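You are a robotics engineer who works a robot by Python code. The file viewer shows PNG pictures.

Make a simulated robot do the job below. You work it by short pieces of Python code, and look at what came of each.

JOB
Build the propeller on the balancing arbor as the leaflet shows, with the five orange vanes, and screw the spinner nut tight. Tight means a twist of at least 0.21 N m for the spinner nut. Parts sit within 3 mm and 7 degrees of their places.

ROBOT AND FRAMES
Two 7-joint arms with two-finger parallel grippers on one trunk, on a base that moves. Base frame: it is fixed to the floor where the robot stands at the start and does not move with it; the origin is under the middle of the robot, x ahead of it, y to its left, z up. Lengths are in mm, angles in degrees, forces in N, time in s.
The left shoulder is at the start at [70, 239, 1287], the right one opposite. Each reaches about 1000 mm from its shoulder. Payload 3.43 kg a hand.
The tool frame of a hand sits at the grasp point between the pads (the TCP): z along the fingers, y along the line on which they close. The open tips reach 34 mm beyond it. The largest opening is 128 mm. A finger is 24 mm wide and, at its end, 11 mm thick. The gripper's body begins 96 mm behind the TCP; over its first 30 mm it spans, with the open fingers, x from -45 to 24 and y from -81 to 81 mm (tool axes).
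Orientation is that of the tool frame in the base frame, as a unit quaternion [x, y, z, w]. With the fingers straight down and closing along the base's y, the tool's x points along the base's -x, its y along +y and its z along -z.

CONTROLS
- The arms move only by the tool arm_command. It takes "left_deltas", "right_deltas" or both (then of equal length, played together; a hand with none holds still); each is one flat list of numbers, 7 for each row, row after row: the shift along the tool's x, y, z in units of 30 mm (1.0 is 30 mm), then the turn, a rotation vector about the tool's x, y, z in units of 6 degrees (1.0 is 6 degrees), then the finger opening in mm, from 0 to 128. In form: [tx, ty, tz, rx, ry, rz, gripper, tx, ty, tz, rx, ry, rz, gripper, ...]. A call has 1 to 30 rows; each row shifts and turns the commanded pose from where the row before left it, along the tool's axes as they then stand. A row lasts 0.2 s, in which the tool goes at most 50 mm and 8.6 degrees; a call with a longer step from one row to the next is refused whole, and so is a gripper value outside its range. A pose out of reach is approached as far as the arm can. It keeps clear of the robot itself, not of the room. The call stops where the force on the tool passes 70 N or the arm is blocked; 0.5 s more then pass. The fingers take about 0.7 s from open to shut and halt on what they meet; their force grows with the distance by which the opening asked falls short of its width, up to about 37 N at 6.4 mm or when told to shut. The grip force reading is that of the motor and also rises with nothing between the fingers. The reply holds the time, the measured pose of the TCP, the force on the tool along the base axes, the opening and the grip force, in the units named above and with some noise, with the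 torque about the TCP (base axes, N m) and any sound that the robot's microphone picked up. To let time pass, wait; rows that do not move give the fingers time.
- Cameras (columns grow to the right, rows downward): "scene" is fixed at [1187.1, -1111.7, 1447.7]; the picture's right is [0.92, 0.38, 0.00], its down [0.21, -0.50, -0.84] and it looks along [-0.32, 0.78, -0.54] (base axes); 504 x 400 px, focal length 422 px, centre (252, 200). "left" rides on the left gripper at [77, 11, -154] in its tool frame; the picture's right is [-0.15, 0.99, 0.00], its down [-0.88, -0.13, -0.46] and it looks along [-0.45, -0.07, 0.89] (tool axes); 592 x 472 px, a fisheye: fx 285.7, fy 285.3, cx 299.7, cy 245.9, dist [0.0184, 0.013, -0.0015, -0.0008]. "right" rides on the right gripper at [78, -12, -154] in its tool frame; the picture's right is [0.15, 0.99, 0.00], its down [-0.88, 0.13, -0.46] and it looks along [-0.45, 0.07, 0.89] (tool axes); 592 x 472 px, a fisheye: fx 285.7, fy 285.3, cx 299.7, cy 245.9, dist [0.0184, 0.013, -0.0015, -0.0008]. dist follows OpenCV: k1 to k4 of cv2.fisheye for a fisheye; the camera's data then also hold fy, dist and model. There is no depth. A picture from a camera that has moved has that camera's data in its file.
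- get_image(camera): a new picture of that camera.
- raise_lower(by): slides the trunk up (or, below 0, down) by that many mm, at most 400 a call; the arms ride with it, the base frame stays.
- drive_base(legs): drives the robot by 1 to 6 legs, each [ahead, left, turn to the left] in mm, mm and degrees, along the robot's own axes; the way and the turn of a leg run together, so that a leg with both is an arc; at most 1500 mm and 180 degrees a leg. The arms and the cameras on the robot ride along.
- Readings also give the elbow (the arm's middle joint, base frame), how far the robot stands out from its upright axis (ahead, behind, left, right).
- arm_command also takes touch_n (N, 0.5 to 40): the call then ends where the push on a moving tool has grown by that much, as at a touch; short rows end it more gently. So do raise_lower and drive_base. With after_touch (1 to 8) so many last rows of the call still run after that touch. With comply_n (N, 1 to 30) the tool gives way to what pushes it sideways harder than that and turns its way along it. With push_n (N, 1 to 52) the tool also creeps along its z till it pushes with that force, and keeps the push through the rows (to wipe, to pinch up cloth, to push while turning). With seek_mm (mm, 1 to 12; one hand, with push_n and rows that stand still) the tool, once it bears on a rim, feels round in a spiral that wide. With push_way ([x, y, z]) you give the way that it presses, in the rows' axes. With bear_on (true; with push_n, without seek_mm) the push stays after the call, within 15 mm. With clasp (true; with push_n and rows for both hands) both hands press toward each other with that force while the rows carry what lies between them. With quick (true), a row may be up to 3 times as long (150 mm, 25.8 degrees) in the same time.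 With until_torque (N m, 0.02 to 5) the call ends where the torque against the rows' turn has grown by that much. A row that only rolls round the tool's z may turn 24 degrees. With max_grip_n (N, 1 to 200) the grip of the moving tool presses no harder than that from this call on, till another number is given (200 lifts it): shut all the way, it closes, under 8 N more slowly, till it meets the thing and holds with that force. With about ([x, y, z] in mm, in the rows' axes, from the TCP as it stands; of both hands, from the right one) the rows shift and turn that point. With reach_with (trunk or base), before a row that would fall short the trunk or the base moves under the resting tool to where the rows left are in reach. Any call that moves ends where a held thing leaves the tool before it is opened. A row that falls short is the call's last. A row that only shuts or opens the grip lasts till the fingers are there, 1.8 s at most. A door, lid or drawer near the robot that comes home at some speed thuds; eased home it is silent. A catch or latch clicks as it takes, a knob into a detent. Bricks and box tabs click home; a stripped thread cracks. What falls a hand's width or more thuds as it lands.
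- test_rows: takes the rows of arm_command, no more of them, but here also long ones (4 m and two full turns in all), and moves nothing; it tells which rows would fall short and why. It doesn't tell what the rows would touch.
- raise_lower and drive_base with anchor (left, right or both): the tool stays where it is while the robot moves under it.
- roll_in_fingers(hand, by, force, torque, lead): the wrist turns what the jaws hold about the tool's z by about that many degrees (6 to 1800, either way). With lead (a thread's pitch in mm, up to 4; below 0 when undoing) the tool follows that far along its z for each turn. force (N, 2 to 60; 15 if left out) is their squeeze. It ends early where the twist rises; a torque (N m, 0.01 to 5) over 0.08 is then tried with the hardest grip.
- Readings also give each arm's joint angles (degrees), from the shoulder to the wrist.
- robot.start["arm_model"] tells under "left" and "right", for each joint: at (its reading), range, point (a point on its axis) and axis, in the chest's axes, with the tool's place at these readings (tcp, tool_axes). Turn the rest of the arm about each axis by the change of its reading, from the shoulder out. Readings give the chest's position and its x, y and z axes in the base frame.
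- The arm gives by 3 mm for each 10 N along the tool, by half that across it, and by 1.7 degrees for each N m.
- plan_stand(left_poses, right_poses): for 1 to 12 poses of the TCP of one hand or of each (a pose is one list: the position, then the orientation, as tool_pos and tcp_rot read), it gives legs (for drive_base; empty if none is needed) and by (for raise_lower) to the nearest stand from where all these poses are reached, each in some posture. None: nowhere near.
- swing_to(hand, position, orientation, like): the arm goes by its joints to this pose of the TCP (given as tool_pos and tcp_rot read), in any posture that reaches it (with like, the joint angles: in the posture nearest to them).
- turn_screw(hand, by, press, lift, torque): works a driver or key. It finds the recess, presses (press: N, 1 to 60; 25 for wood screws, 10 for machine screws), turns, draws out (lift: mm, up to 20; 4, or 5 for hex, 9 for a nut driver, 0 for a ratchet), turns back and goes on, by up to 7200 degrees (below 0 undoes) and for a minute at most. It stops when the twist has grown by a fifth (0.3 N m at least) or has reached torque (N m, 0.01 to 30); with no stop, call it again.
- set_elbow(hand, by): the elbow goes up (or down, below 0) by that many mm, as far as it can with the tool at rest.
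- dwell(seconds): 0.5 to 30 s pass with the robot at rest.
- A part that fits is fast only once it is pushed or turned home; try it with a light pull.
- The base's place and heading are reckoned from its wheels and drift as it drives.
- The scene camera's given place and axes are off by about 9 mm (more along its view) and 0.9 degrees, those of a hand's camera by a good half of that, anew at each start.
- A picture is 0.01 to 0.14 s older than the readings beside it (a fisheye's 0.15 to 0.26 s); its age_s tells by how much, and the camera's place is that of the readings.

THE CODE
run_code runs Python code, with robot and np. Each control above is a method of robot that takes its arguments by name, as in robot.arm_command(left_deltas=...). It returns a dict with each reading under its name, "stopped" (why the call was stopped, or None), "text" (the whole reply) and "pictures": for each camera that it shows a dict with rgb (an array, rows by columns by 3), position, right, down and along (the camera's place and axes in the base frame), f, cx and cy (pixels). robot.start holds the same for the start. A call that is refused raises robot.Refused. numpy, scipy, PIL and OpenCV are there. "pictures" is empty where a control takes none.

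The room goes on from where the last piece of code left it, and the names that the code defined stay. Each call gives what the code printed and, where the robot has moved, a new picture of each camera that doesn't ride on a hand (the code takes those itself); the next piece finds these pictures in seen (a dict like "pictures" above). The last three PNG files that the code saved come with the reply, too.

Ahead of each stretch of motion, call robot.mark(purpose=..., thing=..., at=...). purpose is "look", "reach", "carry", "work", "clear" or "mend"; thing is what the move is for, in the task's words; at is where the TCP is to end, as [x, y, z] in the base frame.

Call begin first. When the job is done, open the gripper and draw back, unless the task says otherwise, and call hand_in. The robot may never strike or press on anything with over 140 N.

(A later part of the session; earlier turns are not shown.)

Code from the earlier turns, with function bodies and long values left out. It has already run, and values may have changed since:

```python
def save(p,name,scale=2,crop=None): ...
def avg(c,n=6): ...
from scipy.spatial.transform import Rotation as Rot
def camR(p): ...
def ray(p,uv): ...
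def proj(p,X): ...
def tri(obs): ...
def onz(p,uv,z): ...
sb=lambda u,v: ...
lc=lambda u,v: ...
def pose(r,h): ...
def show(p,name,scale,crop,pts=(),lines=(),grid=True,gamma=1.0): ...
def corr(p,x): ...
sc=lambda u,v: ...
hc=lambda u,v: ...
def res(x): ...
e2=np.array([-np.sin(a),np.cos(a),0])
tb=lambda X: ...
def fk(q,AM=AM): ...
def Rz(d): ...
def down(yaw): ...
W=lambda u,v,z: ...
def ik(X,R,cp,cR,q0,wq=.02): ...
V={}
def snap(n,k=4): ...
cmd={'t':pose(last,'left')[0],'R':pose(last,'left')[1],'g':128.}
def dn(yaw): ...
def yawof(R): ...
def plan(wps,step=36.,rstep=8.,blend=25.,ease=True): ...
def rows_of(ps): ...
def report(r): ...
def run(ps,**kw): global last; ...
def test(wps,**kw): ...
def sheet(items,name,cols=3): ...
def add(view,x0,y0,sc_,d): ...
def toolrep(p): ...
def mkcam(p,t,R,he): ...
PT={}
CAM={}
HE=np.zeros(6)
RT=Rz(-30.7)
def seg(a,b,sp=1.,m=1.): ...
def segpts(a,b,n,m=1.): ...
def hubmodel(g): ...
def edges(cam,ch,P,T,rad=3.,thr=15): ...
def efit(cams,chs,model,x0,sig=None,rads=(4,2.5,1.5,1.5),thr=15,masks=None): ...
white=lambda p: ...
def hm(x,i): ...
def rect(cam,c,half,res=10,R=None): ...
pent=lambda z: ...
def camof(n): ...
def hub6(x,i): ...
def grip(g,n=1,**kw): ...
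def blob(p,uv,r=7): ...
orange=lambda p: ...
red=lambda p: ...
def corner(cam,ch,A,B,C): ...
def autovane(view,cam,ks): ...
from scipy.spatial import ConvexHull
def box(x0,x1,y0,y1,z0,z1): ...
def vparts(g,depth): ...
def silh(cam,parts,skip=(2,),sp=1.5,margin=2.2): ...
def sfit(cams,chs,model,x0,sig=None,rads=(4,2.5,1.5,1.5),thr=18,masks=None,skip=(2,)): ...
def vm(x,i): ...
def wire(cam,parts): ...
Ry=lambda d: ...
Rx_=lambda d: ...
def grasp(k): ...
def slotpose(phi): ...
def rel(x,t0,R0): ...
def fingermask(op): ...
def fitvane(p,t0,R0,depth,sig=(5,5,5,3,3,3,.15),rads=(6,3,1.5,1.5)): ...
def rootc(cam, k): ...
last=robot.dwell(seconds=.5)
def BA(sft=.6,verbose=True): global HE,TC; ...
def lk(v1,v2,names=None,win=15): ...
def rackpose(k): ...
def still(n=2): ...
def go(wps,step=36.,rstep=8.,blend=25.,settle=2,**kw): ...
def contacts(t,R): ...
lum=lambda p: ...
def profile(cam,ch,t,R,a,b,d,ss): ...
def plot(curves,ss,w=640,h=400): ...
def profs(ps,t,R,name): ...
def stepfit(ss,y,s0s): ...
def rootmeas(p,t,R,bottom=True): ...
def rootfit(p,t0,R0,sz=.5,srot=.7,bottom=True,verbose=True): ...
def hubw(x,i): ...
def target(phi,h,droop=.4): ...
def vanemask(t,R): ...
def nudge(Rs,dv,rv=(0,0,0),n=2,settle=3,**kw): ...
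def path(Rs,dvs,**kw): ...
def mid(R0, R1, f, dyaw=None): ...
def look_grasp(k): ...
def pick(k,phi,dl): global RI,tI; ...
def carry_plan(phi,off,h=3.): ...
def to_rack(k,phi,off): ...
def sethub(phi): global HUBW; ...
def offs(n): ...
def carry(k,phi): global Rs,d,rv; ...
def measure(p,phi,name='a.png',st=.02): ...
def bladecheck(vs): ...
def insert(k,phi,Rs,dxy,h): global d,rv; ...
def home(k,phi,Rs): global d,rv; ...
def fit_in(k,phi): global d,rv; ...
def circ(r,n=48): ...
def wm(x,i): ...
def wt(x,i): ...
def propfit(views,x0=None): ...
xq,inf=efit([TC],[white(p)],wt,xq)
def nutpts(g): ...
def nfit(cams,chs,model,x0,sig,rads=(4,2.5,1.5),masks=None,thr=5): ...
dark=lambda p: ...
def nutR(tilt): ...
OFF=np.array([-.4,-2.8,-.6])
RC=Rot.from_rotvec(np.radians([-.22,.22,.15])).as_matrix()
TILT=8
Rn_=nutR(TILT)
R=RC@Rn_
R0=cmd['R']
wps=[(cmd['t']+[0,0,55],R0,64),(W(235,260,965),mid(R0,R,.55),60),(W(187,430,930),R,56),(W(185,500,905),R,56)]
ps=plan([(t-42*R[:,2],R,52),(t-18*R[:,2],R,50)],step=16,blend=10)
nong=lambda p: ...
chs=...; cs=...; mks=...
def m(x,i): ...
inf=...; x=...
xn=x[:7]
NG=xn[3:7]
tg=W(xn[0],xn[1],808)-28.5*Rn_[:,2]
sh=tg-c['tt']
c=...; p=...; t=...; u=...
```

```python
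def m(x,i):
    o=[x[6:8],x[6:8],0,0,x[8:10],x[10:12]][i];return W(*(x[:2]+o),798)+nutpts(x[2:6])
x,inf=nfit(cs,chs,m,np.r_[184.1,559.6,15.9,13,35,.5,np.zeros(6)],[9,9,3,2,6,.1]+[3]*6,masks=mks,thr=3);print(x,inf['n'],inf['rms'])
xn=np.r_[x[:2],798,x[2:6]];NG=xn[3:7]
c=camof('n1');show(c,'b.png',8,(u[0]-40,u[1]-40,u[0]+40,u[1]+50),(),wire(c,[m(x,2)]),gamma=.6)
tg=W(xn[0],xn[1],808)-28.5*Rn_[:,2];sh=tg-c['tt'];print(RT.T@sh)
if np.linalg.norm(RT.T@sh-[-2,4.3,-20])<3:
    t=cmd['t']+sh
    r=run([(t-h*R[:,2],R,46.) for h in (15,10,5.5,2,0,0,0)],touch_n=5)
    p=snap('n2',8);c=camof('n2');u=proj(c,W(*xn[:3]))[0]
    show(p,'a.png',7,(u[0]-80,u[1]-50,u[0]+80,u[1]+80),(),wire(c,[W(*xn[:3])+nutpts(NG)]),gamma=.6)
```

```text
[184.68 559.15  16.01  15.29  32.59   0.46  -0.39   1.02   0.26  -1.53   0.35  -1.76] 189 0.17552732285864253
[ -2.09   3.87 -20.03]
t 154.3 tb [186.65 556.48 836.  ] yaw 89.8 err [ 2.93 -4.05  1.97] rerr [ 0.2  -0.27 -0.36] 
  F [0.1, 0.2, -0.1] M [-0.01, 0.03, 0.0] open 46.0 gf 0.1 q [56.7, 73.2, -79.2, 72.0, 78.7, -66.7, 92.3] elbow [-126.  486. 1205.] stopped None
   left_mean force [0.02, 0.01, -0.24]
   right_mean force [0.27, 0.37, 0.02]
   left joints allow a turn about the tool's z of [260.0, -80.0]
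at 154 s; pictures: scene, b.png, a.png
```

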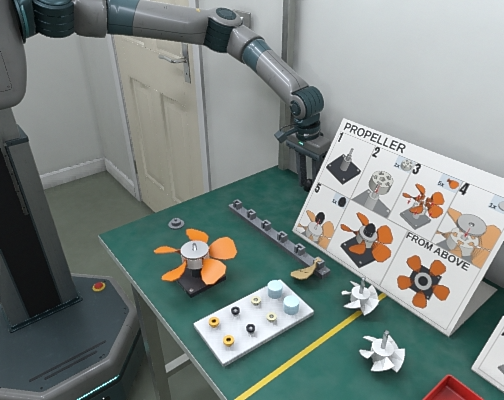

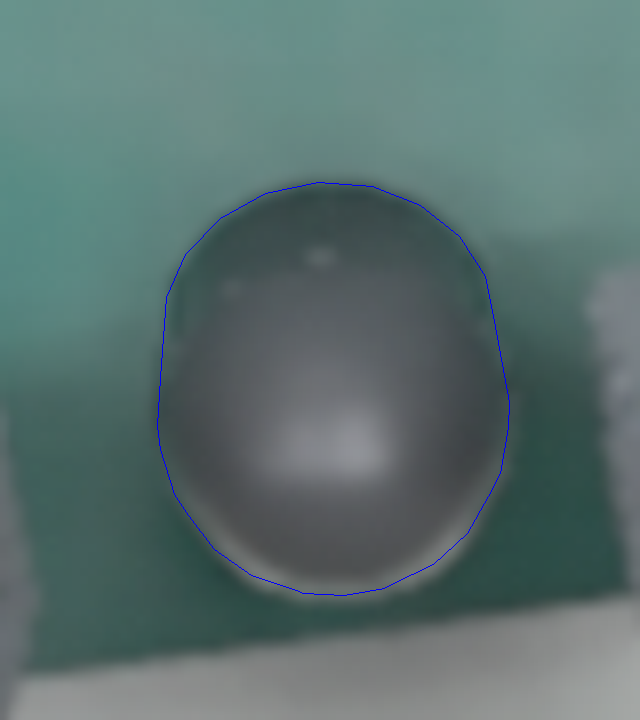

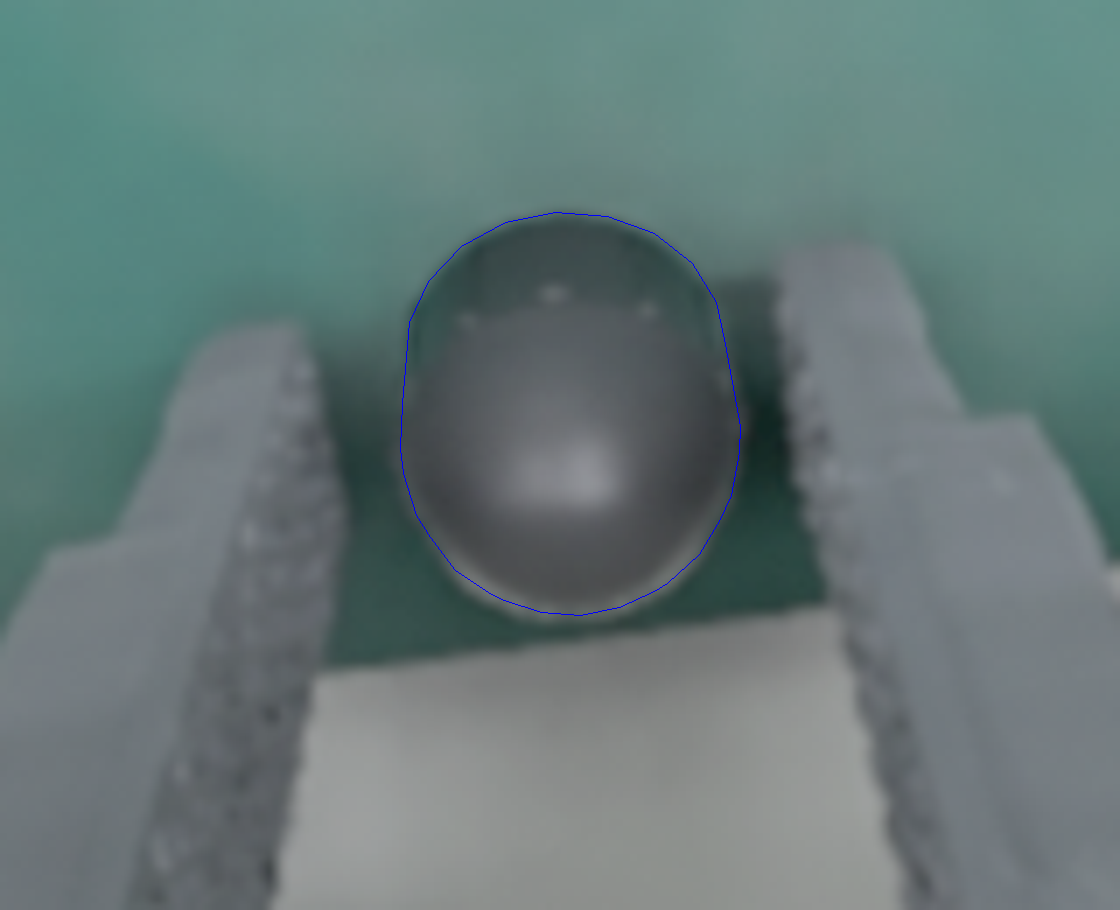

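```python
t=cmd['t']+RT@[-1.2,-.6,0]
r=run([(t,R,38.),(t,R,0.),(t,R,0.)],max_grip_n=200)
p=snap('n3',8);c=camof('n3')
def nuthand(p,t0,R0,free=False):
    vv=proj(TC,t0+R0@[0,0,12])[0][1];fm=fingermask(p['open'])
    def m(x,i):
        t,R=rel(np.r_[x[0],x[1],0,0,x[2] if free else 0,0],t0,R0);return t+nutpts(NG+[x[3],0,x[3],0])@R.T
    x,inf=nfit([TC,TC],[dark(p),nong(p)],m,np.zeros(4),[9,9,9,1],masks=[lambda e,n:(e[:,1]<vv-2)&fm(e,n),lambda e,n:(e[:,1]>vv+2)&fm(e,n)],thr=3)
    print(x,inf['n'],inf['rms']);return rel(np.r_[x[0],x[1],0,0,x[2] if free else 0,0],t0,R0)
RN=c['RR'].T@RT@Rz(90);tN=c['RR'].T@(W(*xn[:3])-c['tt']);tN[1]=0
tN,RN=nuthand(p,tN,RN);print(tN,RN[:,2]);nuthand(p,tN,RN,True)
u=proj(TC,tN)[0]
show(p,'a.png',9,(u[0]-55,u[1]-40,u[0]+55,u[1]+60),(),wire(TC,[tN+nutpts(NG)@RN.T]),gamma=.6)
```

```text
t 155.2 tb [183.58 556.17 835.  ] yaw 89.9 err [ 1.47 -2.84  0.97] rerr [ 0.15 -0.44 -0.22] 
  F [-0.3, 0.7, 1.5] M [0.07, 0.03, 0.0] open 30.8 gf 37.1 q [56.6, 73.2, -79.2, 72.1, 78.7, -66.8, 92.3] elbow [-126.  486. 1205.] stopped None
   left_mean force [0.28, 0.51, 0.32]
   right_mean force [0.17, 0.33, 0.12]
   left joints allow a turn about the tool's z of [260.0, -80.0]
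[-0.52  0.03  0.    0.23] 21 0.28447491554247306
[ 2.1   0.02 37.61] [-0.14 -0.   -0.99]
[ 0.4  -0.2  -1.61  0.4 ] 20 0.17042806216019182
at 155 s; pictures: scene, a.png
```

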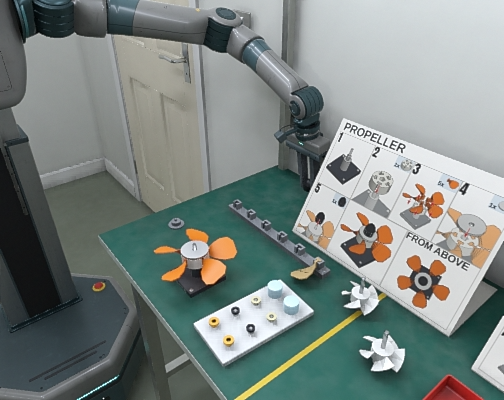

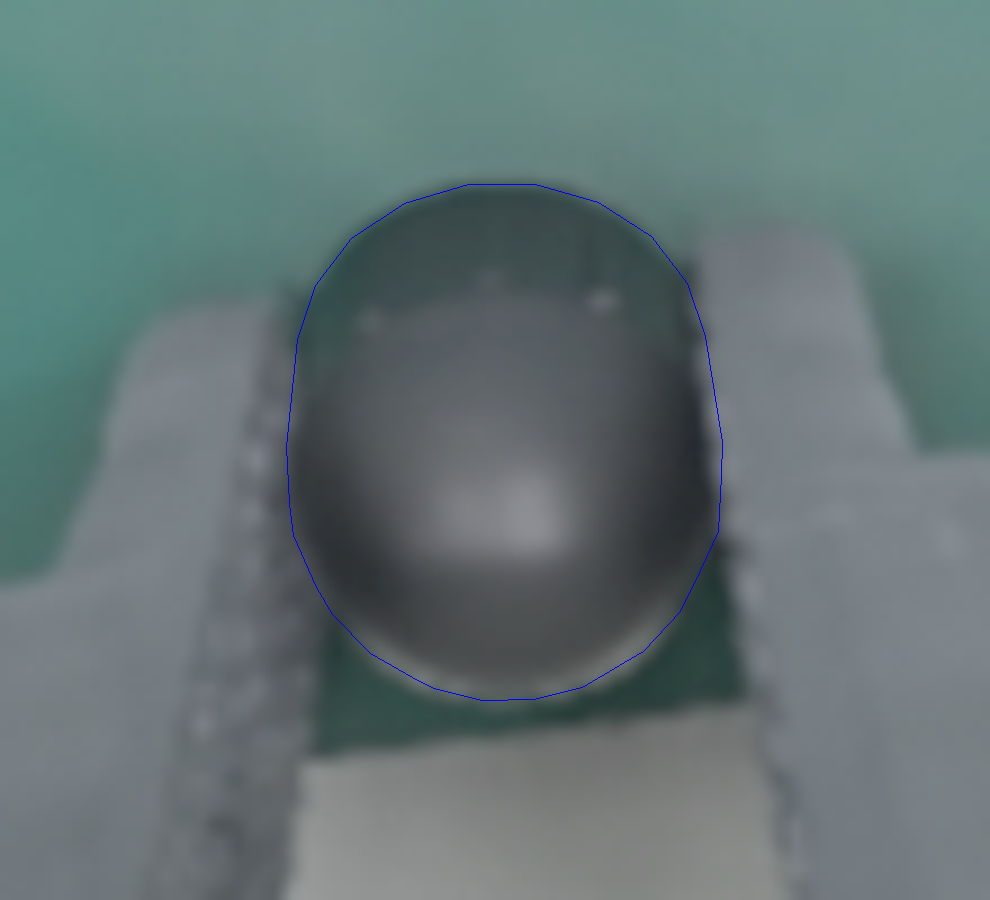

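```python
def nutpose(B,yaw):
    R=RT@Rz(yaw)@RN.T;return B-R@tN,R
STUD=W(296.2,106.9,891.8)
t,R=nutpose(STUD+[0,0,4],90);robot.mark(purpose='carry',thing='spinner nut',at=(t-[0,0,8]).tolist())
OFF=np.array([0,-3,1.]);t=t-OFF;R=cmd['R']
ps=plan([(cmd['t']-35*R[:,2]-4*e2,None),(W(187,470,925),None),(W(205,360,955),None),(t+[0,0,22]+10*e2,None),(t+[0,0,8],None)],step=32,blend=16)+[(t+[0,0,h],R,0.) for h in (3,0,0,0)]
r=run(ps)
p=snap('n4',10);c=camof('n4')
sheet([(p,3.5,(160,90,440,350),proj(c,[STUD]),wire(TC,[tN+nutpts(NG)@RN.T])),(p['S'],8,(150,195,245,300))],'a.png',2)
show(p,'b.png',9,(240,160,360,280),proj(c,[STUD]),wire(TC,[tN+nutpts(NG)@RN.T]),gamma=.7)
```

```text
t 160.4 tb [295.94 104.08 930.1 ] yaw 89.9 err [ 0.02 -2.6  -2.23] rerr [ 0.31 -0.48 -0.21] 
  F [0.9, -0.2, 0.1] M [0.01, 0.04, -0.01] open 30.8 gf 37.2 q [69.8, 39.2, -77.4, 95.4, 69.6, -97.3, 144.3] elbow [  72.  329. 1171.] stopped None
   left_mean force [0.17, 0.0, -0.25]
   right_mean force [-0.26, 0.13, 0.13]
   left joints allow a turn about the tool's z of [320.0, -30.0]
at 160 s; pictures: scene, a.png, b.png
```

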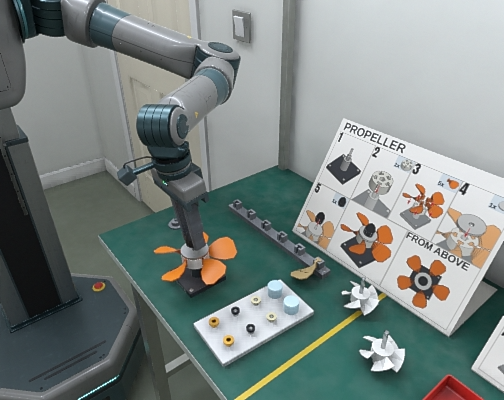

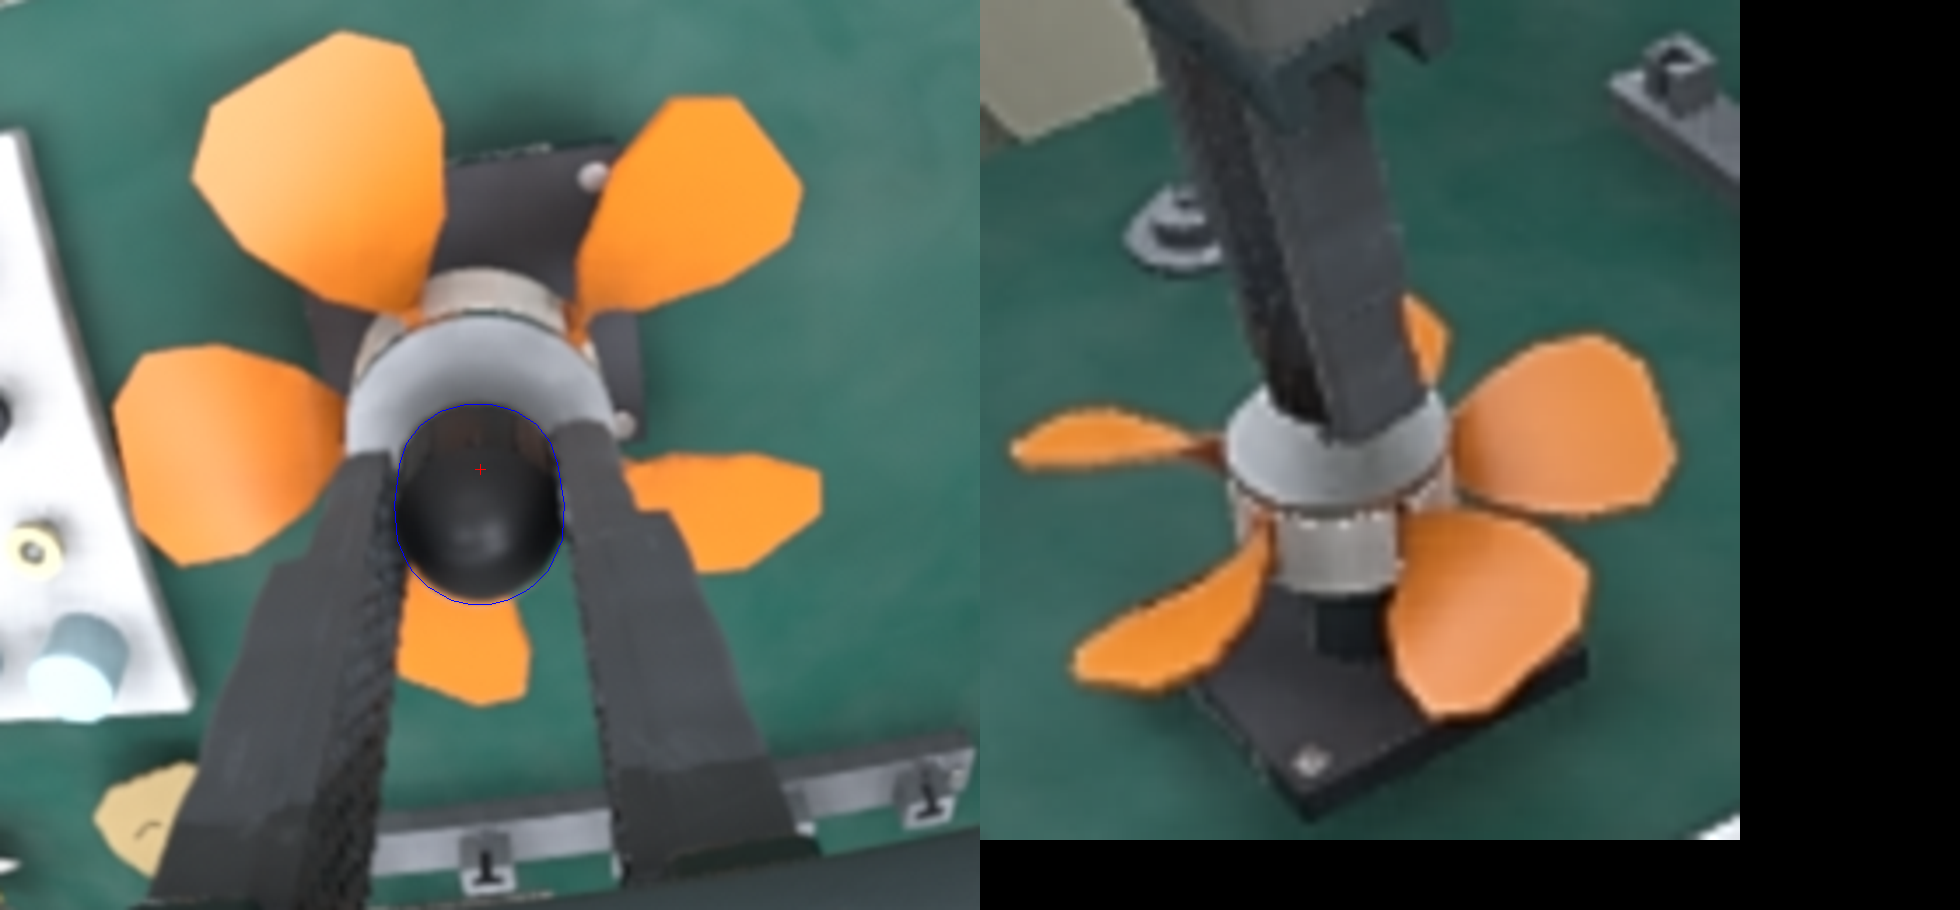

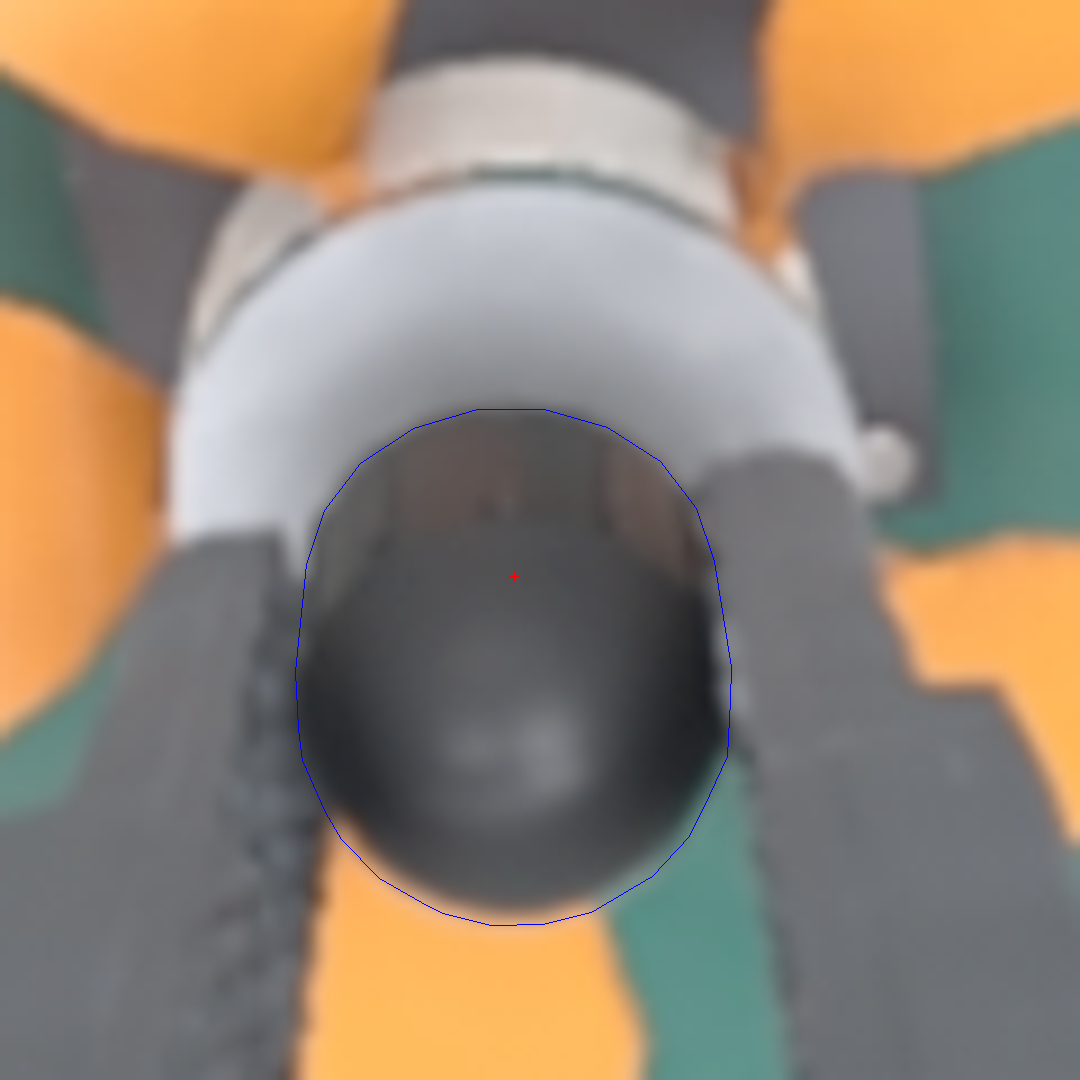

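```python
c6=camof('w6');print('w6 plate',tb(c6['tt']+c6['RR']@xq[:3]),'plate ray@876',tb(onz(c6,proj(TC,xq[:3])[0],876)),'tip',tb(onz(c6,(230+463/7,170+487/7),891.8)),tb(c6['tt']))
def platefit(p,z=876):
    c=mkcam(p,*toolrep(p),HE);fm=fingermask(p['open']);H=ConvexHull(proj(TC,tN+nutpts(NG)@RN.T))
    def m(x,i):
        P,T=circ(x[2],120);return W(x[0],x[1],z)+P,T,0
    x,inf=efit([c],[white(p)],m,[296.3,106.5,29.3],sig=[3,3,.2],masks=[lambda e,n:fm(e,n)&((e@H.equations[:,:2].T+H.equations[:,2]).max(1)>3)],thr=12,rads=(3,2,1.5));return x,inf['n'],inf['rms']
print('plate',platefit(p))
for n in ['b1','b2']:
    uv=blob(p,proj(c,PT[n])[0],6);print(n,tb(onz(c,uv,PT[n][2]))-tb(PT[n]))
xx=propfit(['w6','n4'])
def m(x,i):
    a=np.radians(np.linspace(125,235,30));P=np.c_[16*np.cos(a)+x[0],16*np.sin(a)+x[1],0*a];T=np.c_[-np.sin(a),np.cos(a),0*a];return tN+P@RN.T,T@RN.T,-.2
x,inf=efit([TC],[dark(p)],m,[0,0],thr=4,rads=(3,2));print('arc',x,inf['n'],inf['rms'])
print('nut bottom',tb(c['tt']+c['RR']@(tN+RN@[x[0],x[1],0])),'axis',RT.T@c['RR']@RN[:,2]*57.3)
```

```text
w6 plate [296.17 106.13 879.07] plate ray@876 [297.53 106.14 876.  ] tip [296.5  106.14 891.8 ] [297.06 106.67 909.97]
plate (array([295.62, 102.84,  28.14]), 38, 0.7028879633915901)
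b1 [0.61 2.24 0.  ]
b2 [ 3.66 -0.23  0.  ]
[[ 0.23  1.9   0.01 -0.01]
 [-2.56  1.46  0.68  0.01]
 [-0.99  2.28  0.34  0.58]
 [-0.41  1.84  0.36  0.55]
 [ 0.38  1.2  -0.14 -0.04]] [ 0.26 -0.27] [[296.44 105.97 873.46]
 [296.4  108.34 873.58]] 815 0.14785687996198266
arc [-0.38 -0.08] 30 0.14347862486759314
nut bottom [296.61 106.54 893.81] axis [-0.04 -0.13 57.3 ]
at 160 s; pictures: none, as the robot has not moved
```

```python
def rimfit(v,z,r_,x0,a0,a1,rad=1.5):
    c=camof(v);yw=yawof(c['RR'])
    def m(x,i):
        a=np.radians(yw+180+np.linspace(a0,a1,60));return W(x[0],x[1],z)+np.c_[r_*np.cos(a),r_*np.sin(a),0*a]@RT.T,np.c_[-np.sin(a),np.cos(a),0*a]@RT.T,0
    x,inf=efit([c],[white(c)],m,x0,thr=10,rads=(rad,1.5,1.2));print(v,z,x,inf['n'],'%.2f'%inf['rms']);return proj(c,m(x,0)[0])
l1=rimfit('n4',878,29.1,[296.4,108.3],-80,80);l2=rimfit('n4',848.5,29.1,[296.4,108.3],-15,35,3)
l3=rimfit('w6',878,29.1,[296.4,106.1],-80,80);l4=rimfit('w6',848.5,29.1,[296.4,106.1],-35,15,3)
sheet([(V['n4'],7,(235,155,360,280),(),[l1,l2]),(V['w6'],7,(235,165,360,290),(),[l3,l4])],'a.png',2)
```

```text
n4 878 [296.03 108.66] 59 0.16
n4 848.5 [295.67 108.52] 41 0.16
w6 878 [296.47 106.21] 60 0.30
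w6 848.5 [296.8  105.74] 60 0.14
at 160 s; pictures: a.png
```

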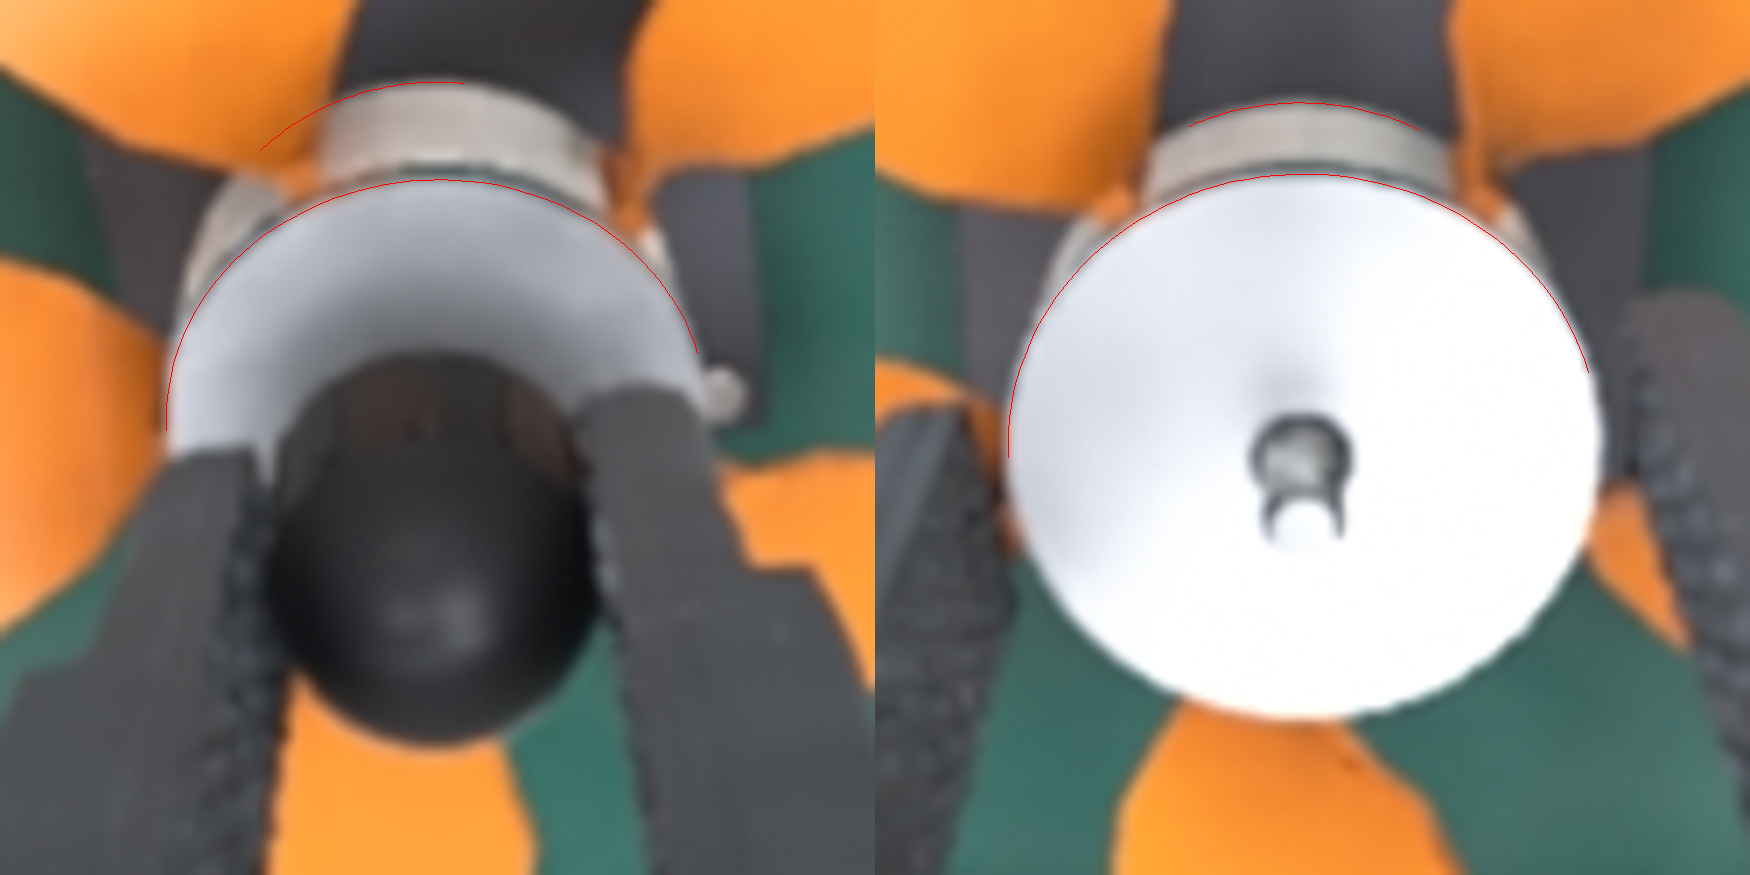

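```python
zc0=cmd['t'][2];print(zc0)
r=path(RT,[[-.5,2.4,0],[-.5,2.4,-.2]]+[[-.5,2.4,-z] for z in (1,2,3,4,5,6,7,8,9,10)],touch_n=4)
p=snap('n5',8);c=camof('n5')
x,inf=efit([TC],[dark(p)],m,[0,0],thr=4,rads=(3,2));print('arc',x,inf['n'],inf['rms'])
print('nut bottom',tb(c['tt']+c['RR']@(tN+RN@[x[0],x[1],0])))
l1=rimfit('n5',878,29.1,[296.1,108.5],-80,80,2)
sheet([(p,7,(235,155,360,280),(),[l1]+wire(TC,[tN+nutpts(NG)@RN.T])),(p['S'],8,(150,195,245,300))],'a.png',2)
```

```text
932.3293098562984
t 163.1 tb [295.43 104.94 922.9 ] yaw 89.8 err [-0.77 -3.92  0.57] rerr [ 0.04 -0.23 -0.37] 
  F [-1.6, -2.8, 0.5] M [-0.11, 0.05, 0.0] open 30.8 gf 36.6 q [69.0, 39.4, -77.4, 95.2, 69.0, -96.4, 143.9] elbow [  68.  329. 1166.] stopped None
   left joints allow a turn about the tool's z of [320.0, -30.0]
arc [-0.4  -0.26] 30 0.14622519938014886
nut bottom [295.71 107.77 884.99]
n5 878 [295.12 106.27] 57 0.26
at 163 s; pictures: scene, a.png
```

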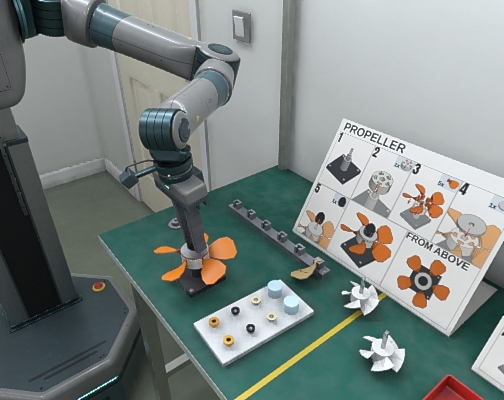

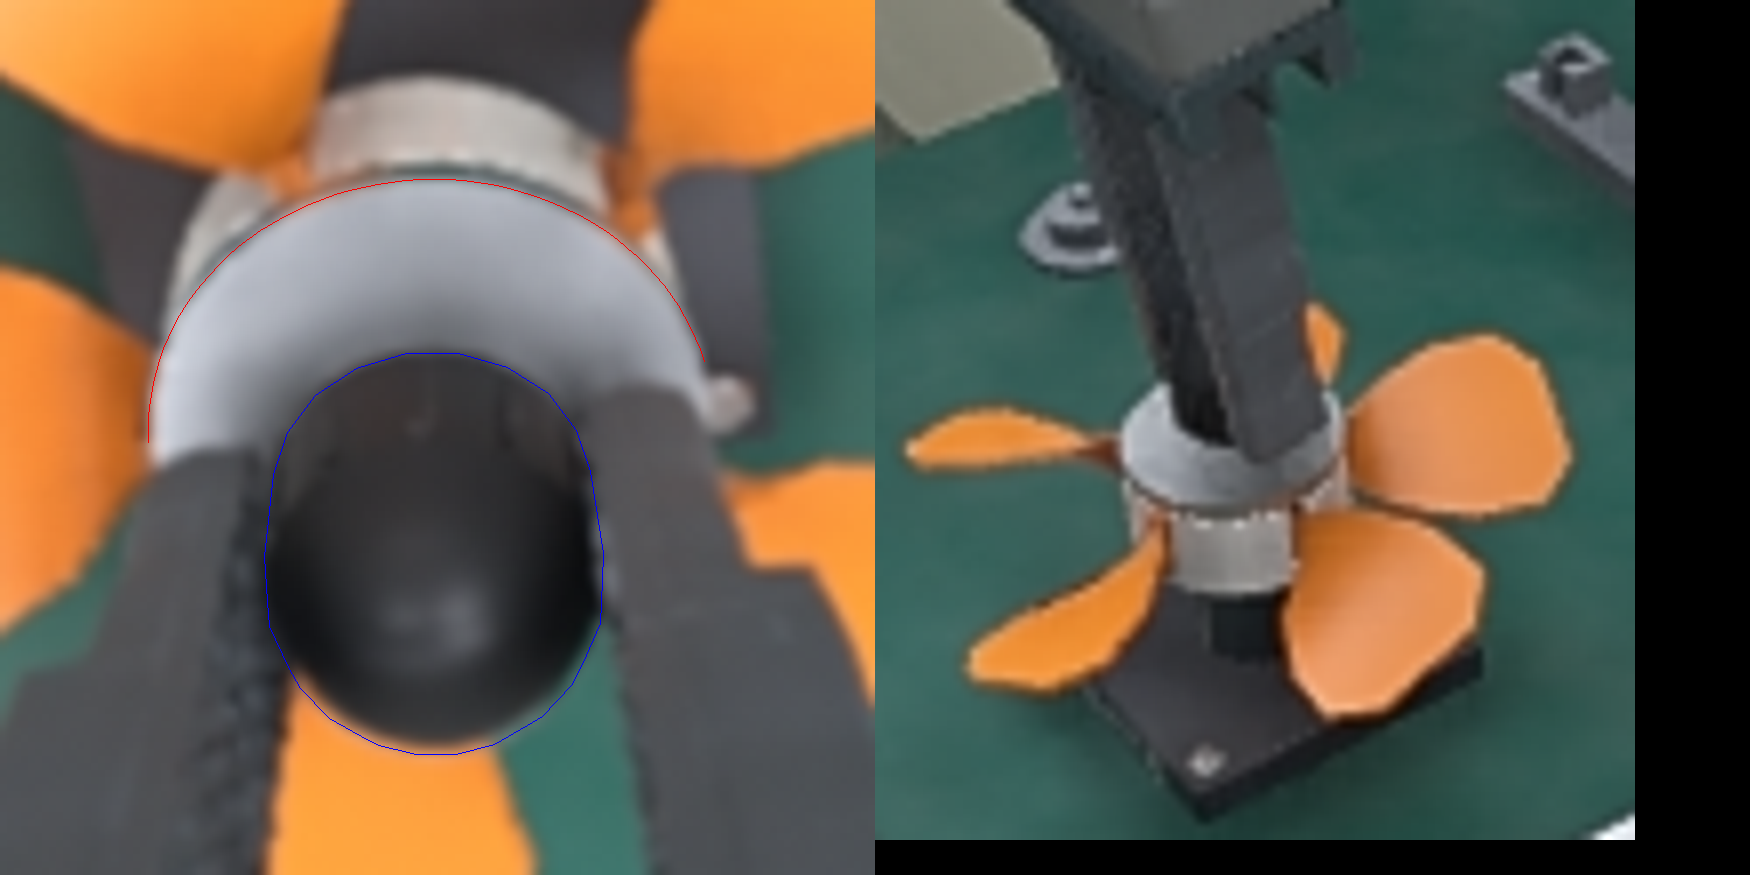

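```python
r=path(RT,[[-.1,-1.1,0]]+[[-.1,-1.1,-z] for z in (.7,1.4,2.1,2.8,3.5,4.2,4.9,5.6)],touch_n=5)
print(r['text'][:400])
p=snap('n6',8);c=camof('n6')
x,inf=efit([TC],[dark(p)],m,[0,0],thr=3,rads=(3,2));print('arc',x,inf['n'],inf['rms'])
print('nut bottom',tb(c['tt']+c['RR']@(tN+RN@[x[0],x[1],0])))
l1=rimfit('n6',877,29.1,[296.1,107.5],-80,80,2)
sheet([(p,7,(235,155,360,280),(),[l1]+wire(TC,[tN+nutpts(NG)@RN.T])),(p['S'],8,(150,195,245,300))],'a.png',2)
```

```text
t 164.6 tb [294.85 104.94 919.7 ] yaw 89.8 err [-0.62 -2.72  2.97] rerr [ 0.1  -0.33 -0.37] 
  F [0.1, -3.0, -1.6] M [-0.04, 0.0, -0.03] open 30.8 gf 37.8 q [68.7, 39.2, -77.5, 95.1, 68.7, -96.3, 144.0] elbow [  68.  330. 1164.] stopped stopped in row 5 (left hand): the force on the tool changed by as much as was asked; the commanded pose now lies on the row's line, as far along as the tool got
   left joints allow a turn about the tool's z of [320.0, -30.0]
   stopped in row 5 (left hand) the force on the tool changed by as much as was asked; the commanded pose now lies on the row's line, as far along as the tool got
t: 164.6
left_tool_pos: [832.0, -529.8, 919.7]
left_tcp_rot: [-0.492, 0.868, 0.033, 0.061]
left_force: [0.1, -3.0, -1.6]
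left_moment: [-0.04, 0.0, -0.03]
left_opening: 30.8
left_grasp_force: 37.8
left_joint angles: [68.7, 39.2, -77.5, 95.1, 68.7, -96.3, 144.0]
left_elbow: [751.8, -221.0, 1163.8]
right_tool_pos: [327.4, -1008.4, 1091.6]
right_tcp_rot: [0.268, 0.963, 0.002, -0.001]
right_force: [0.8
arc [-0.52 -0.09] 30 0.15384357844155655
nut bottom [296.12 106.9  881.79]
n6 877 [295.68 106.94] 57 0.18
at 165 s; pictures: scene, a.png
```

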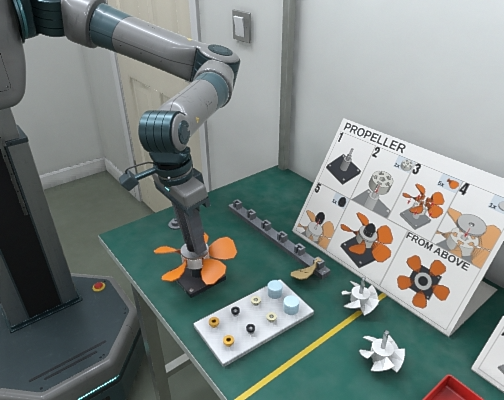

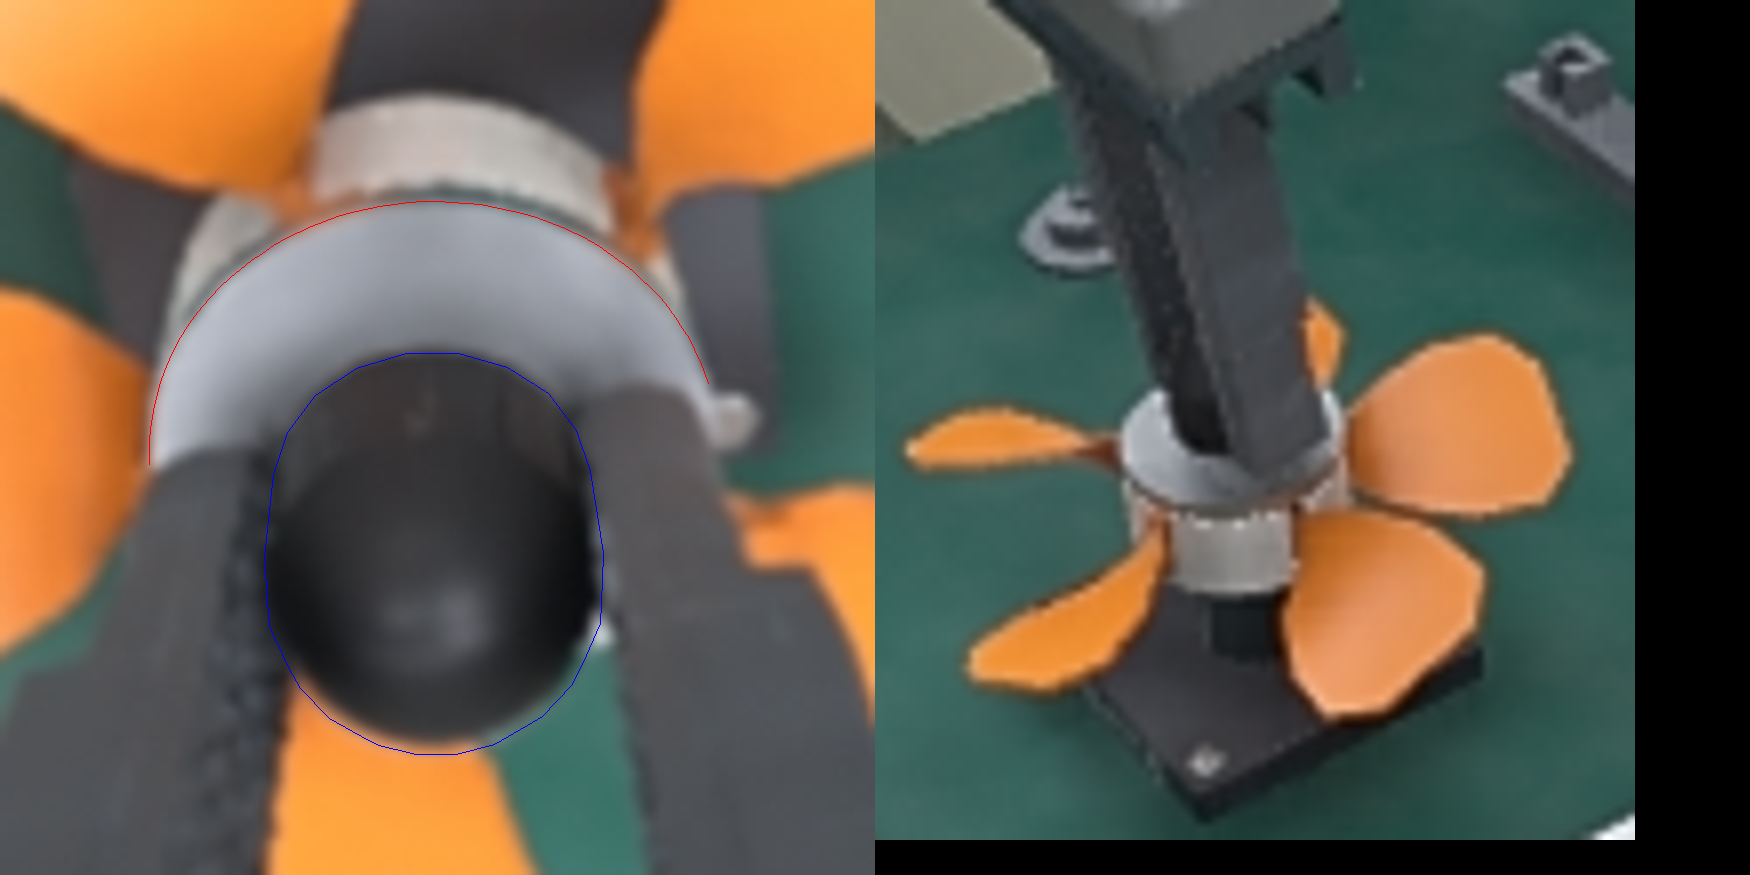

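```python
cmd['t'],cmd['R']=c['tt'].copy(),c['RR'].copy()
B=c['tt']+c['RR']@(tN+RN@[-.5,-.1,0])
R=dn(90);t=B-R@[-.6,0,39.1]+RT@[.1,-.3,0]
robot.mark(purpose='reach',thing='spinner nut',at=t.tolist())
grip(42)
ps=plan([(t,R,42)],rstep=4,ease=False);r=run(ps+[ps[-1]]*2)
p=snap('n7',8);c=camof('n7')
RN=c['RR'].T@RT@Rz(90);tN=np.array([-.6,0,39.1])
x,inf=efit([TC],[dark(p)],m,[0,0],thr=3,rads=(3,2));print('arc',x,inf['n'],inf['rms'],'nut in tool',tN+RN@[*x,0])
l1=rimfit('n7',877,29.1,[296.1,107.],-80,80,2);print(tb(c['tt']),RT.T@c['RR'][:,2]*57.3)
sheet([(p,7,(235,155,360,280),(),[l1]+wire(TC,[tN+nutpts(NG)@RN.T])),(p['S'],8,(150,195,245,300))],'a.png',2)
```

```text
t 165.4 tb [296.57 105.96 919.8 ] yaw 89.8 err [1.39 1.11 0.48] rerr [ 0.1   0.06 -0.03] 
  F [-0.1, -0.2, -0.6] M [-0.01, -0.03, 0.02] open 41.9 gf 0.1 q [68.7, 39.3, -77.5, 95.1, 68.7, -96.4, 144.0] elbow [  68.  330. 1164.] stopped None
   left_mean force [0.07, -1.07, 0.17]
   right_mean force [0.08, 0.11, 0.15]
   left joints allow a turn about the tool's z of [320.0, -30.0]
t 166.2 tb [296.11 107.32 923.2 ] yaw 90.4 err [0.56 1.17 2.31] rerr [0.1  0.06 0.45] 
  F [-0.5, -0.1, 0.7] M [0.02, -0.03, -0.01] open 41.9 gf 0.1 q [66.8, 42.4, -73.7, 95.2, 72.9, -91.6, 141.0] elbow [  49.  350. 1161.] stopped None
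   left_mean force [0.03, -0.27, -0.02]
   right_mean force [0.53, -0.09, -0.29]
   left joints allow a turn about the tool's z of [310.0, -30.0]
arc [-2.3  -0.62] 30 0.12747275431797808 nut in tool [ 1.71 -0.6  39.1 ]
n7 877 [296.44 106.02] 51 0.30
[296.05 107.13 922.88] [  0.01   0.08 -57.3 ]
at 166 s; pictures: scene, a.png
```

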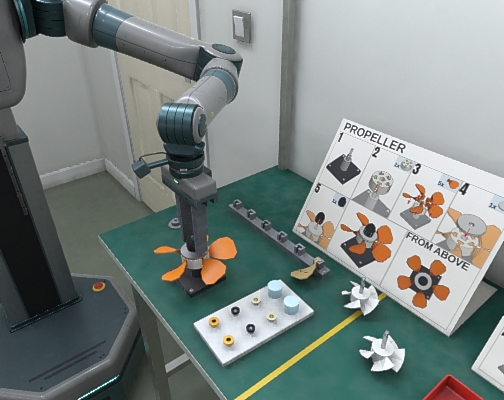

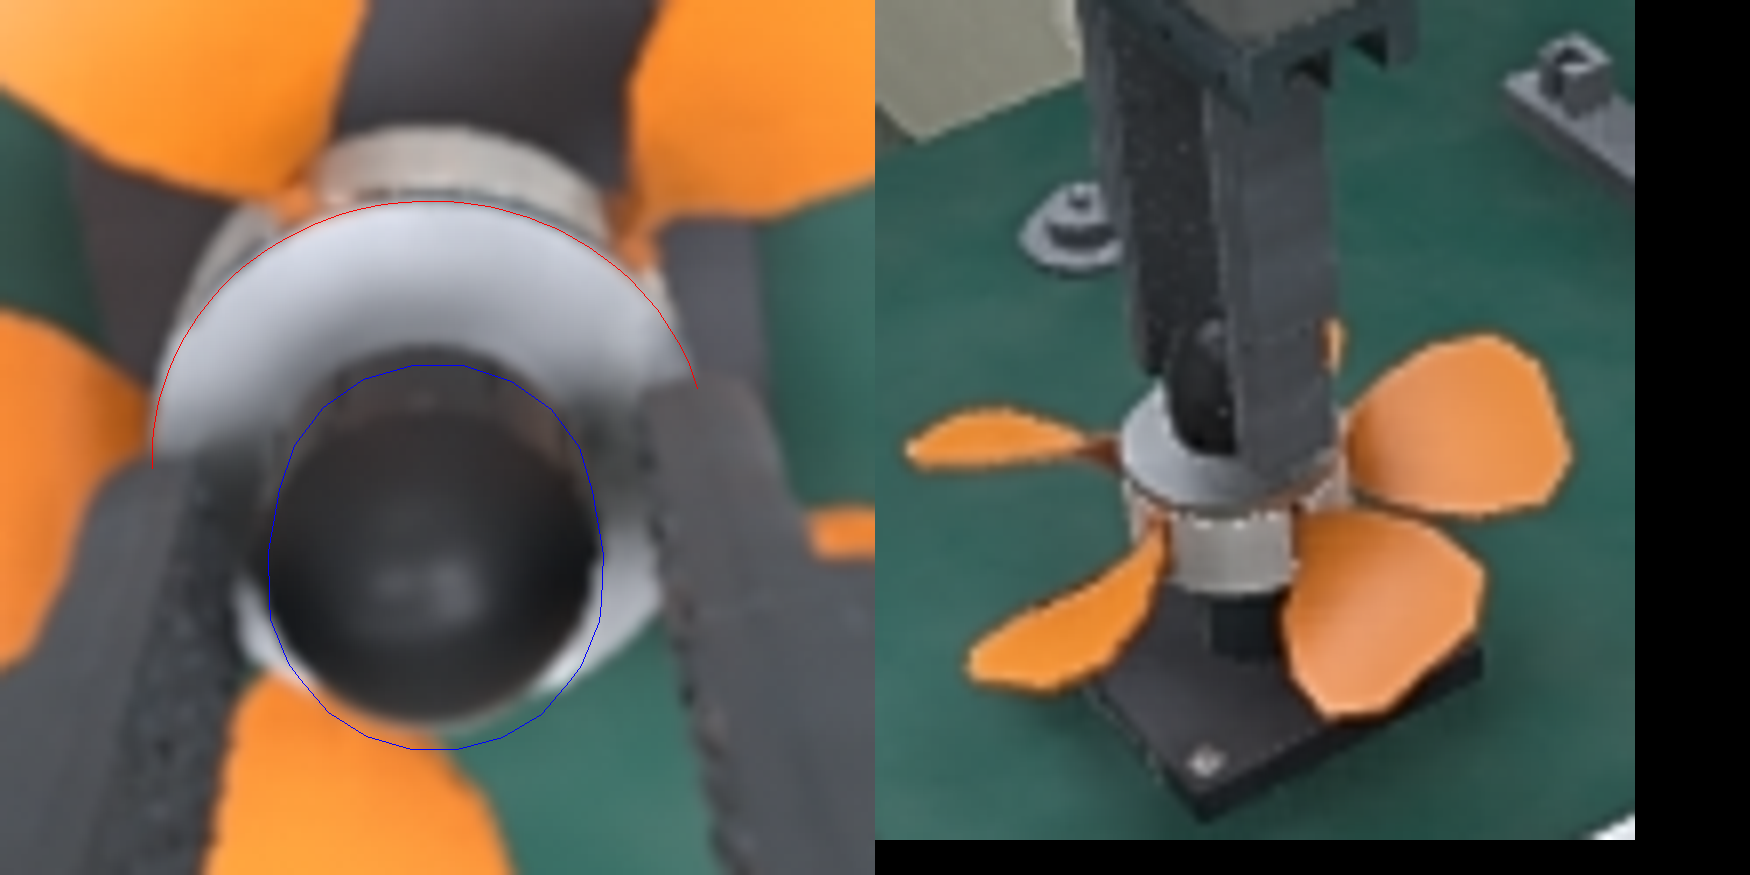

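```python
robot.mark(purpose='work',thing='spinner nut',at=W(296.2,106.2,916).tolist())
t=cmd['t']+RT@[.4,-1.3,-1.8];R=cmd['R']
r=run([(t,R,38.),(t,R,0.),(t,R,0.)],max_grip_n=10)
def nutlook(n,name='a.png'):
    p=snap(n,8);c=camof(n);print(n,'tool',tb(c['tt']))
    sheet([(p,6,(225,145,370,290)),(p['S'],10,(160,205,235,290),(),(),True,.7)],name,2);return p
nutlook('t0','b.png')
def roll(deg,n,g,dz=0.,**kw):
    global last
    rows=[]
    for i in range(n): rows+=[0,0,dz/n/30,0,0,deg/n/6,float(g)]
    r=robot.arm_command(left_deltas=rows,**kw);last=r
    cmd['t'],cmd['R']=pose(r,'left');cmd['g']=float(g);report(r);return r
r=roll(300,14,0,push_n=3,until_torque=.13)
print(r['text'][:330])
p=nutlook('t1')
```

```text
t 167.5 tb [296.15 106.06 919.4 ] yaw 90.0 err [0.28 1.39 0.31] rerr [0.04 0.16 0.03] 
  F [-1.1, -1.4, 0.2] M [-0.01, 0.02, 0.02] open 31.4 gf 6.3 q [66.6, 42.0, -73.8, 94.8, 72.9, -91.4, 140.5] elbow [  53.  343. 1158.] stopped None
   left_mean force [-0.86, -0.92, -0.26]
   right_mean force [-0.4, -0.39, 0.92]
   left joints allow a turn about the tool's z of [310.0, -30.0]
t0 tool [296.29 105.42 920.03]
t 171.8 tb [296.94 106.3  918.  ] yaw 150.0 err [0. 0. 0.] rerr [0. 0. 0.] 
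  F [2.3, 0.6, 5.1] M [-0.01, -0.01, 0.04] open 31.4 gf 6.6 q [75.8, 43.0, -88.2, 94.7, 78.5, -83.0, -157.3] elbow [  64.  353. 1206.] stopped None
   left joints allow a turn about the tool's z of [10.0, -340.0]
t: 171.8
left_tool_pos: [834.5, -529.7, 918.0]
left_tcp_rot: [0.863, -0.505, 0.002, -0.002]
left_force: [2.3, 0.6, 5.1]
left_moment: [-0.01, -0.01, 0.04]
left_opening: 31.4
left_grasp_force: 6.6
left_joint angles: [75.8, 43.0, -88.2, 94.7, 78.5, -83.0, -157.3]
left_elbow: [760.4, -198.4, 1205.8]
right_tool_pos: [327.4, -1007.9, 
t1 tool [297.68 106.31 918.47]
at 172 s; pictures: scene, b.png, a.png
```

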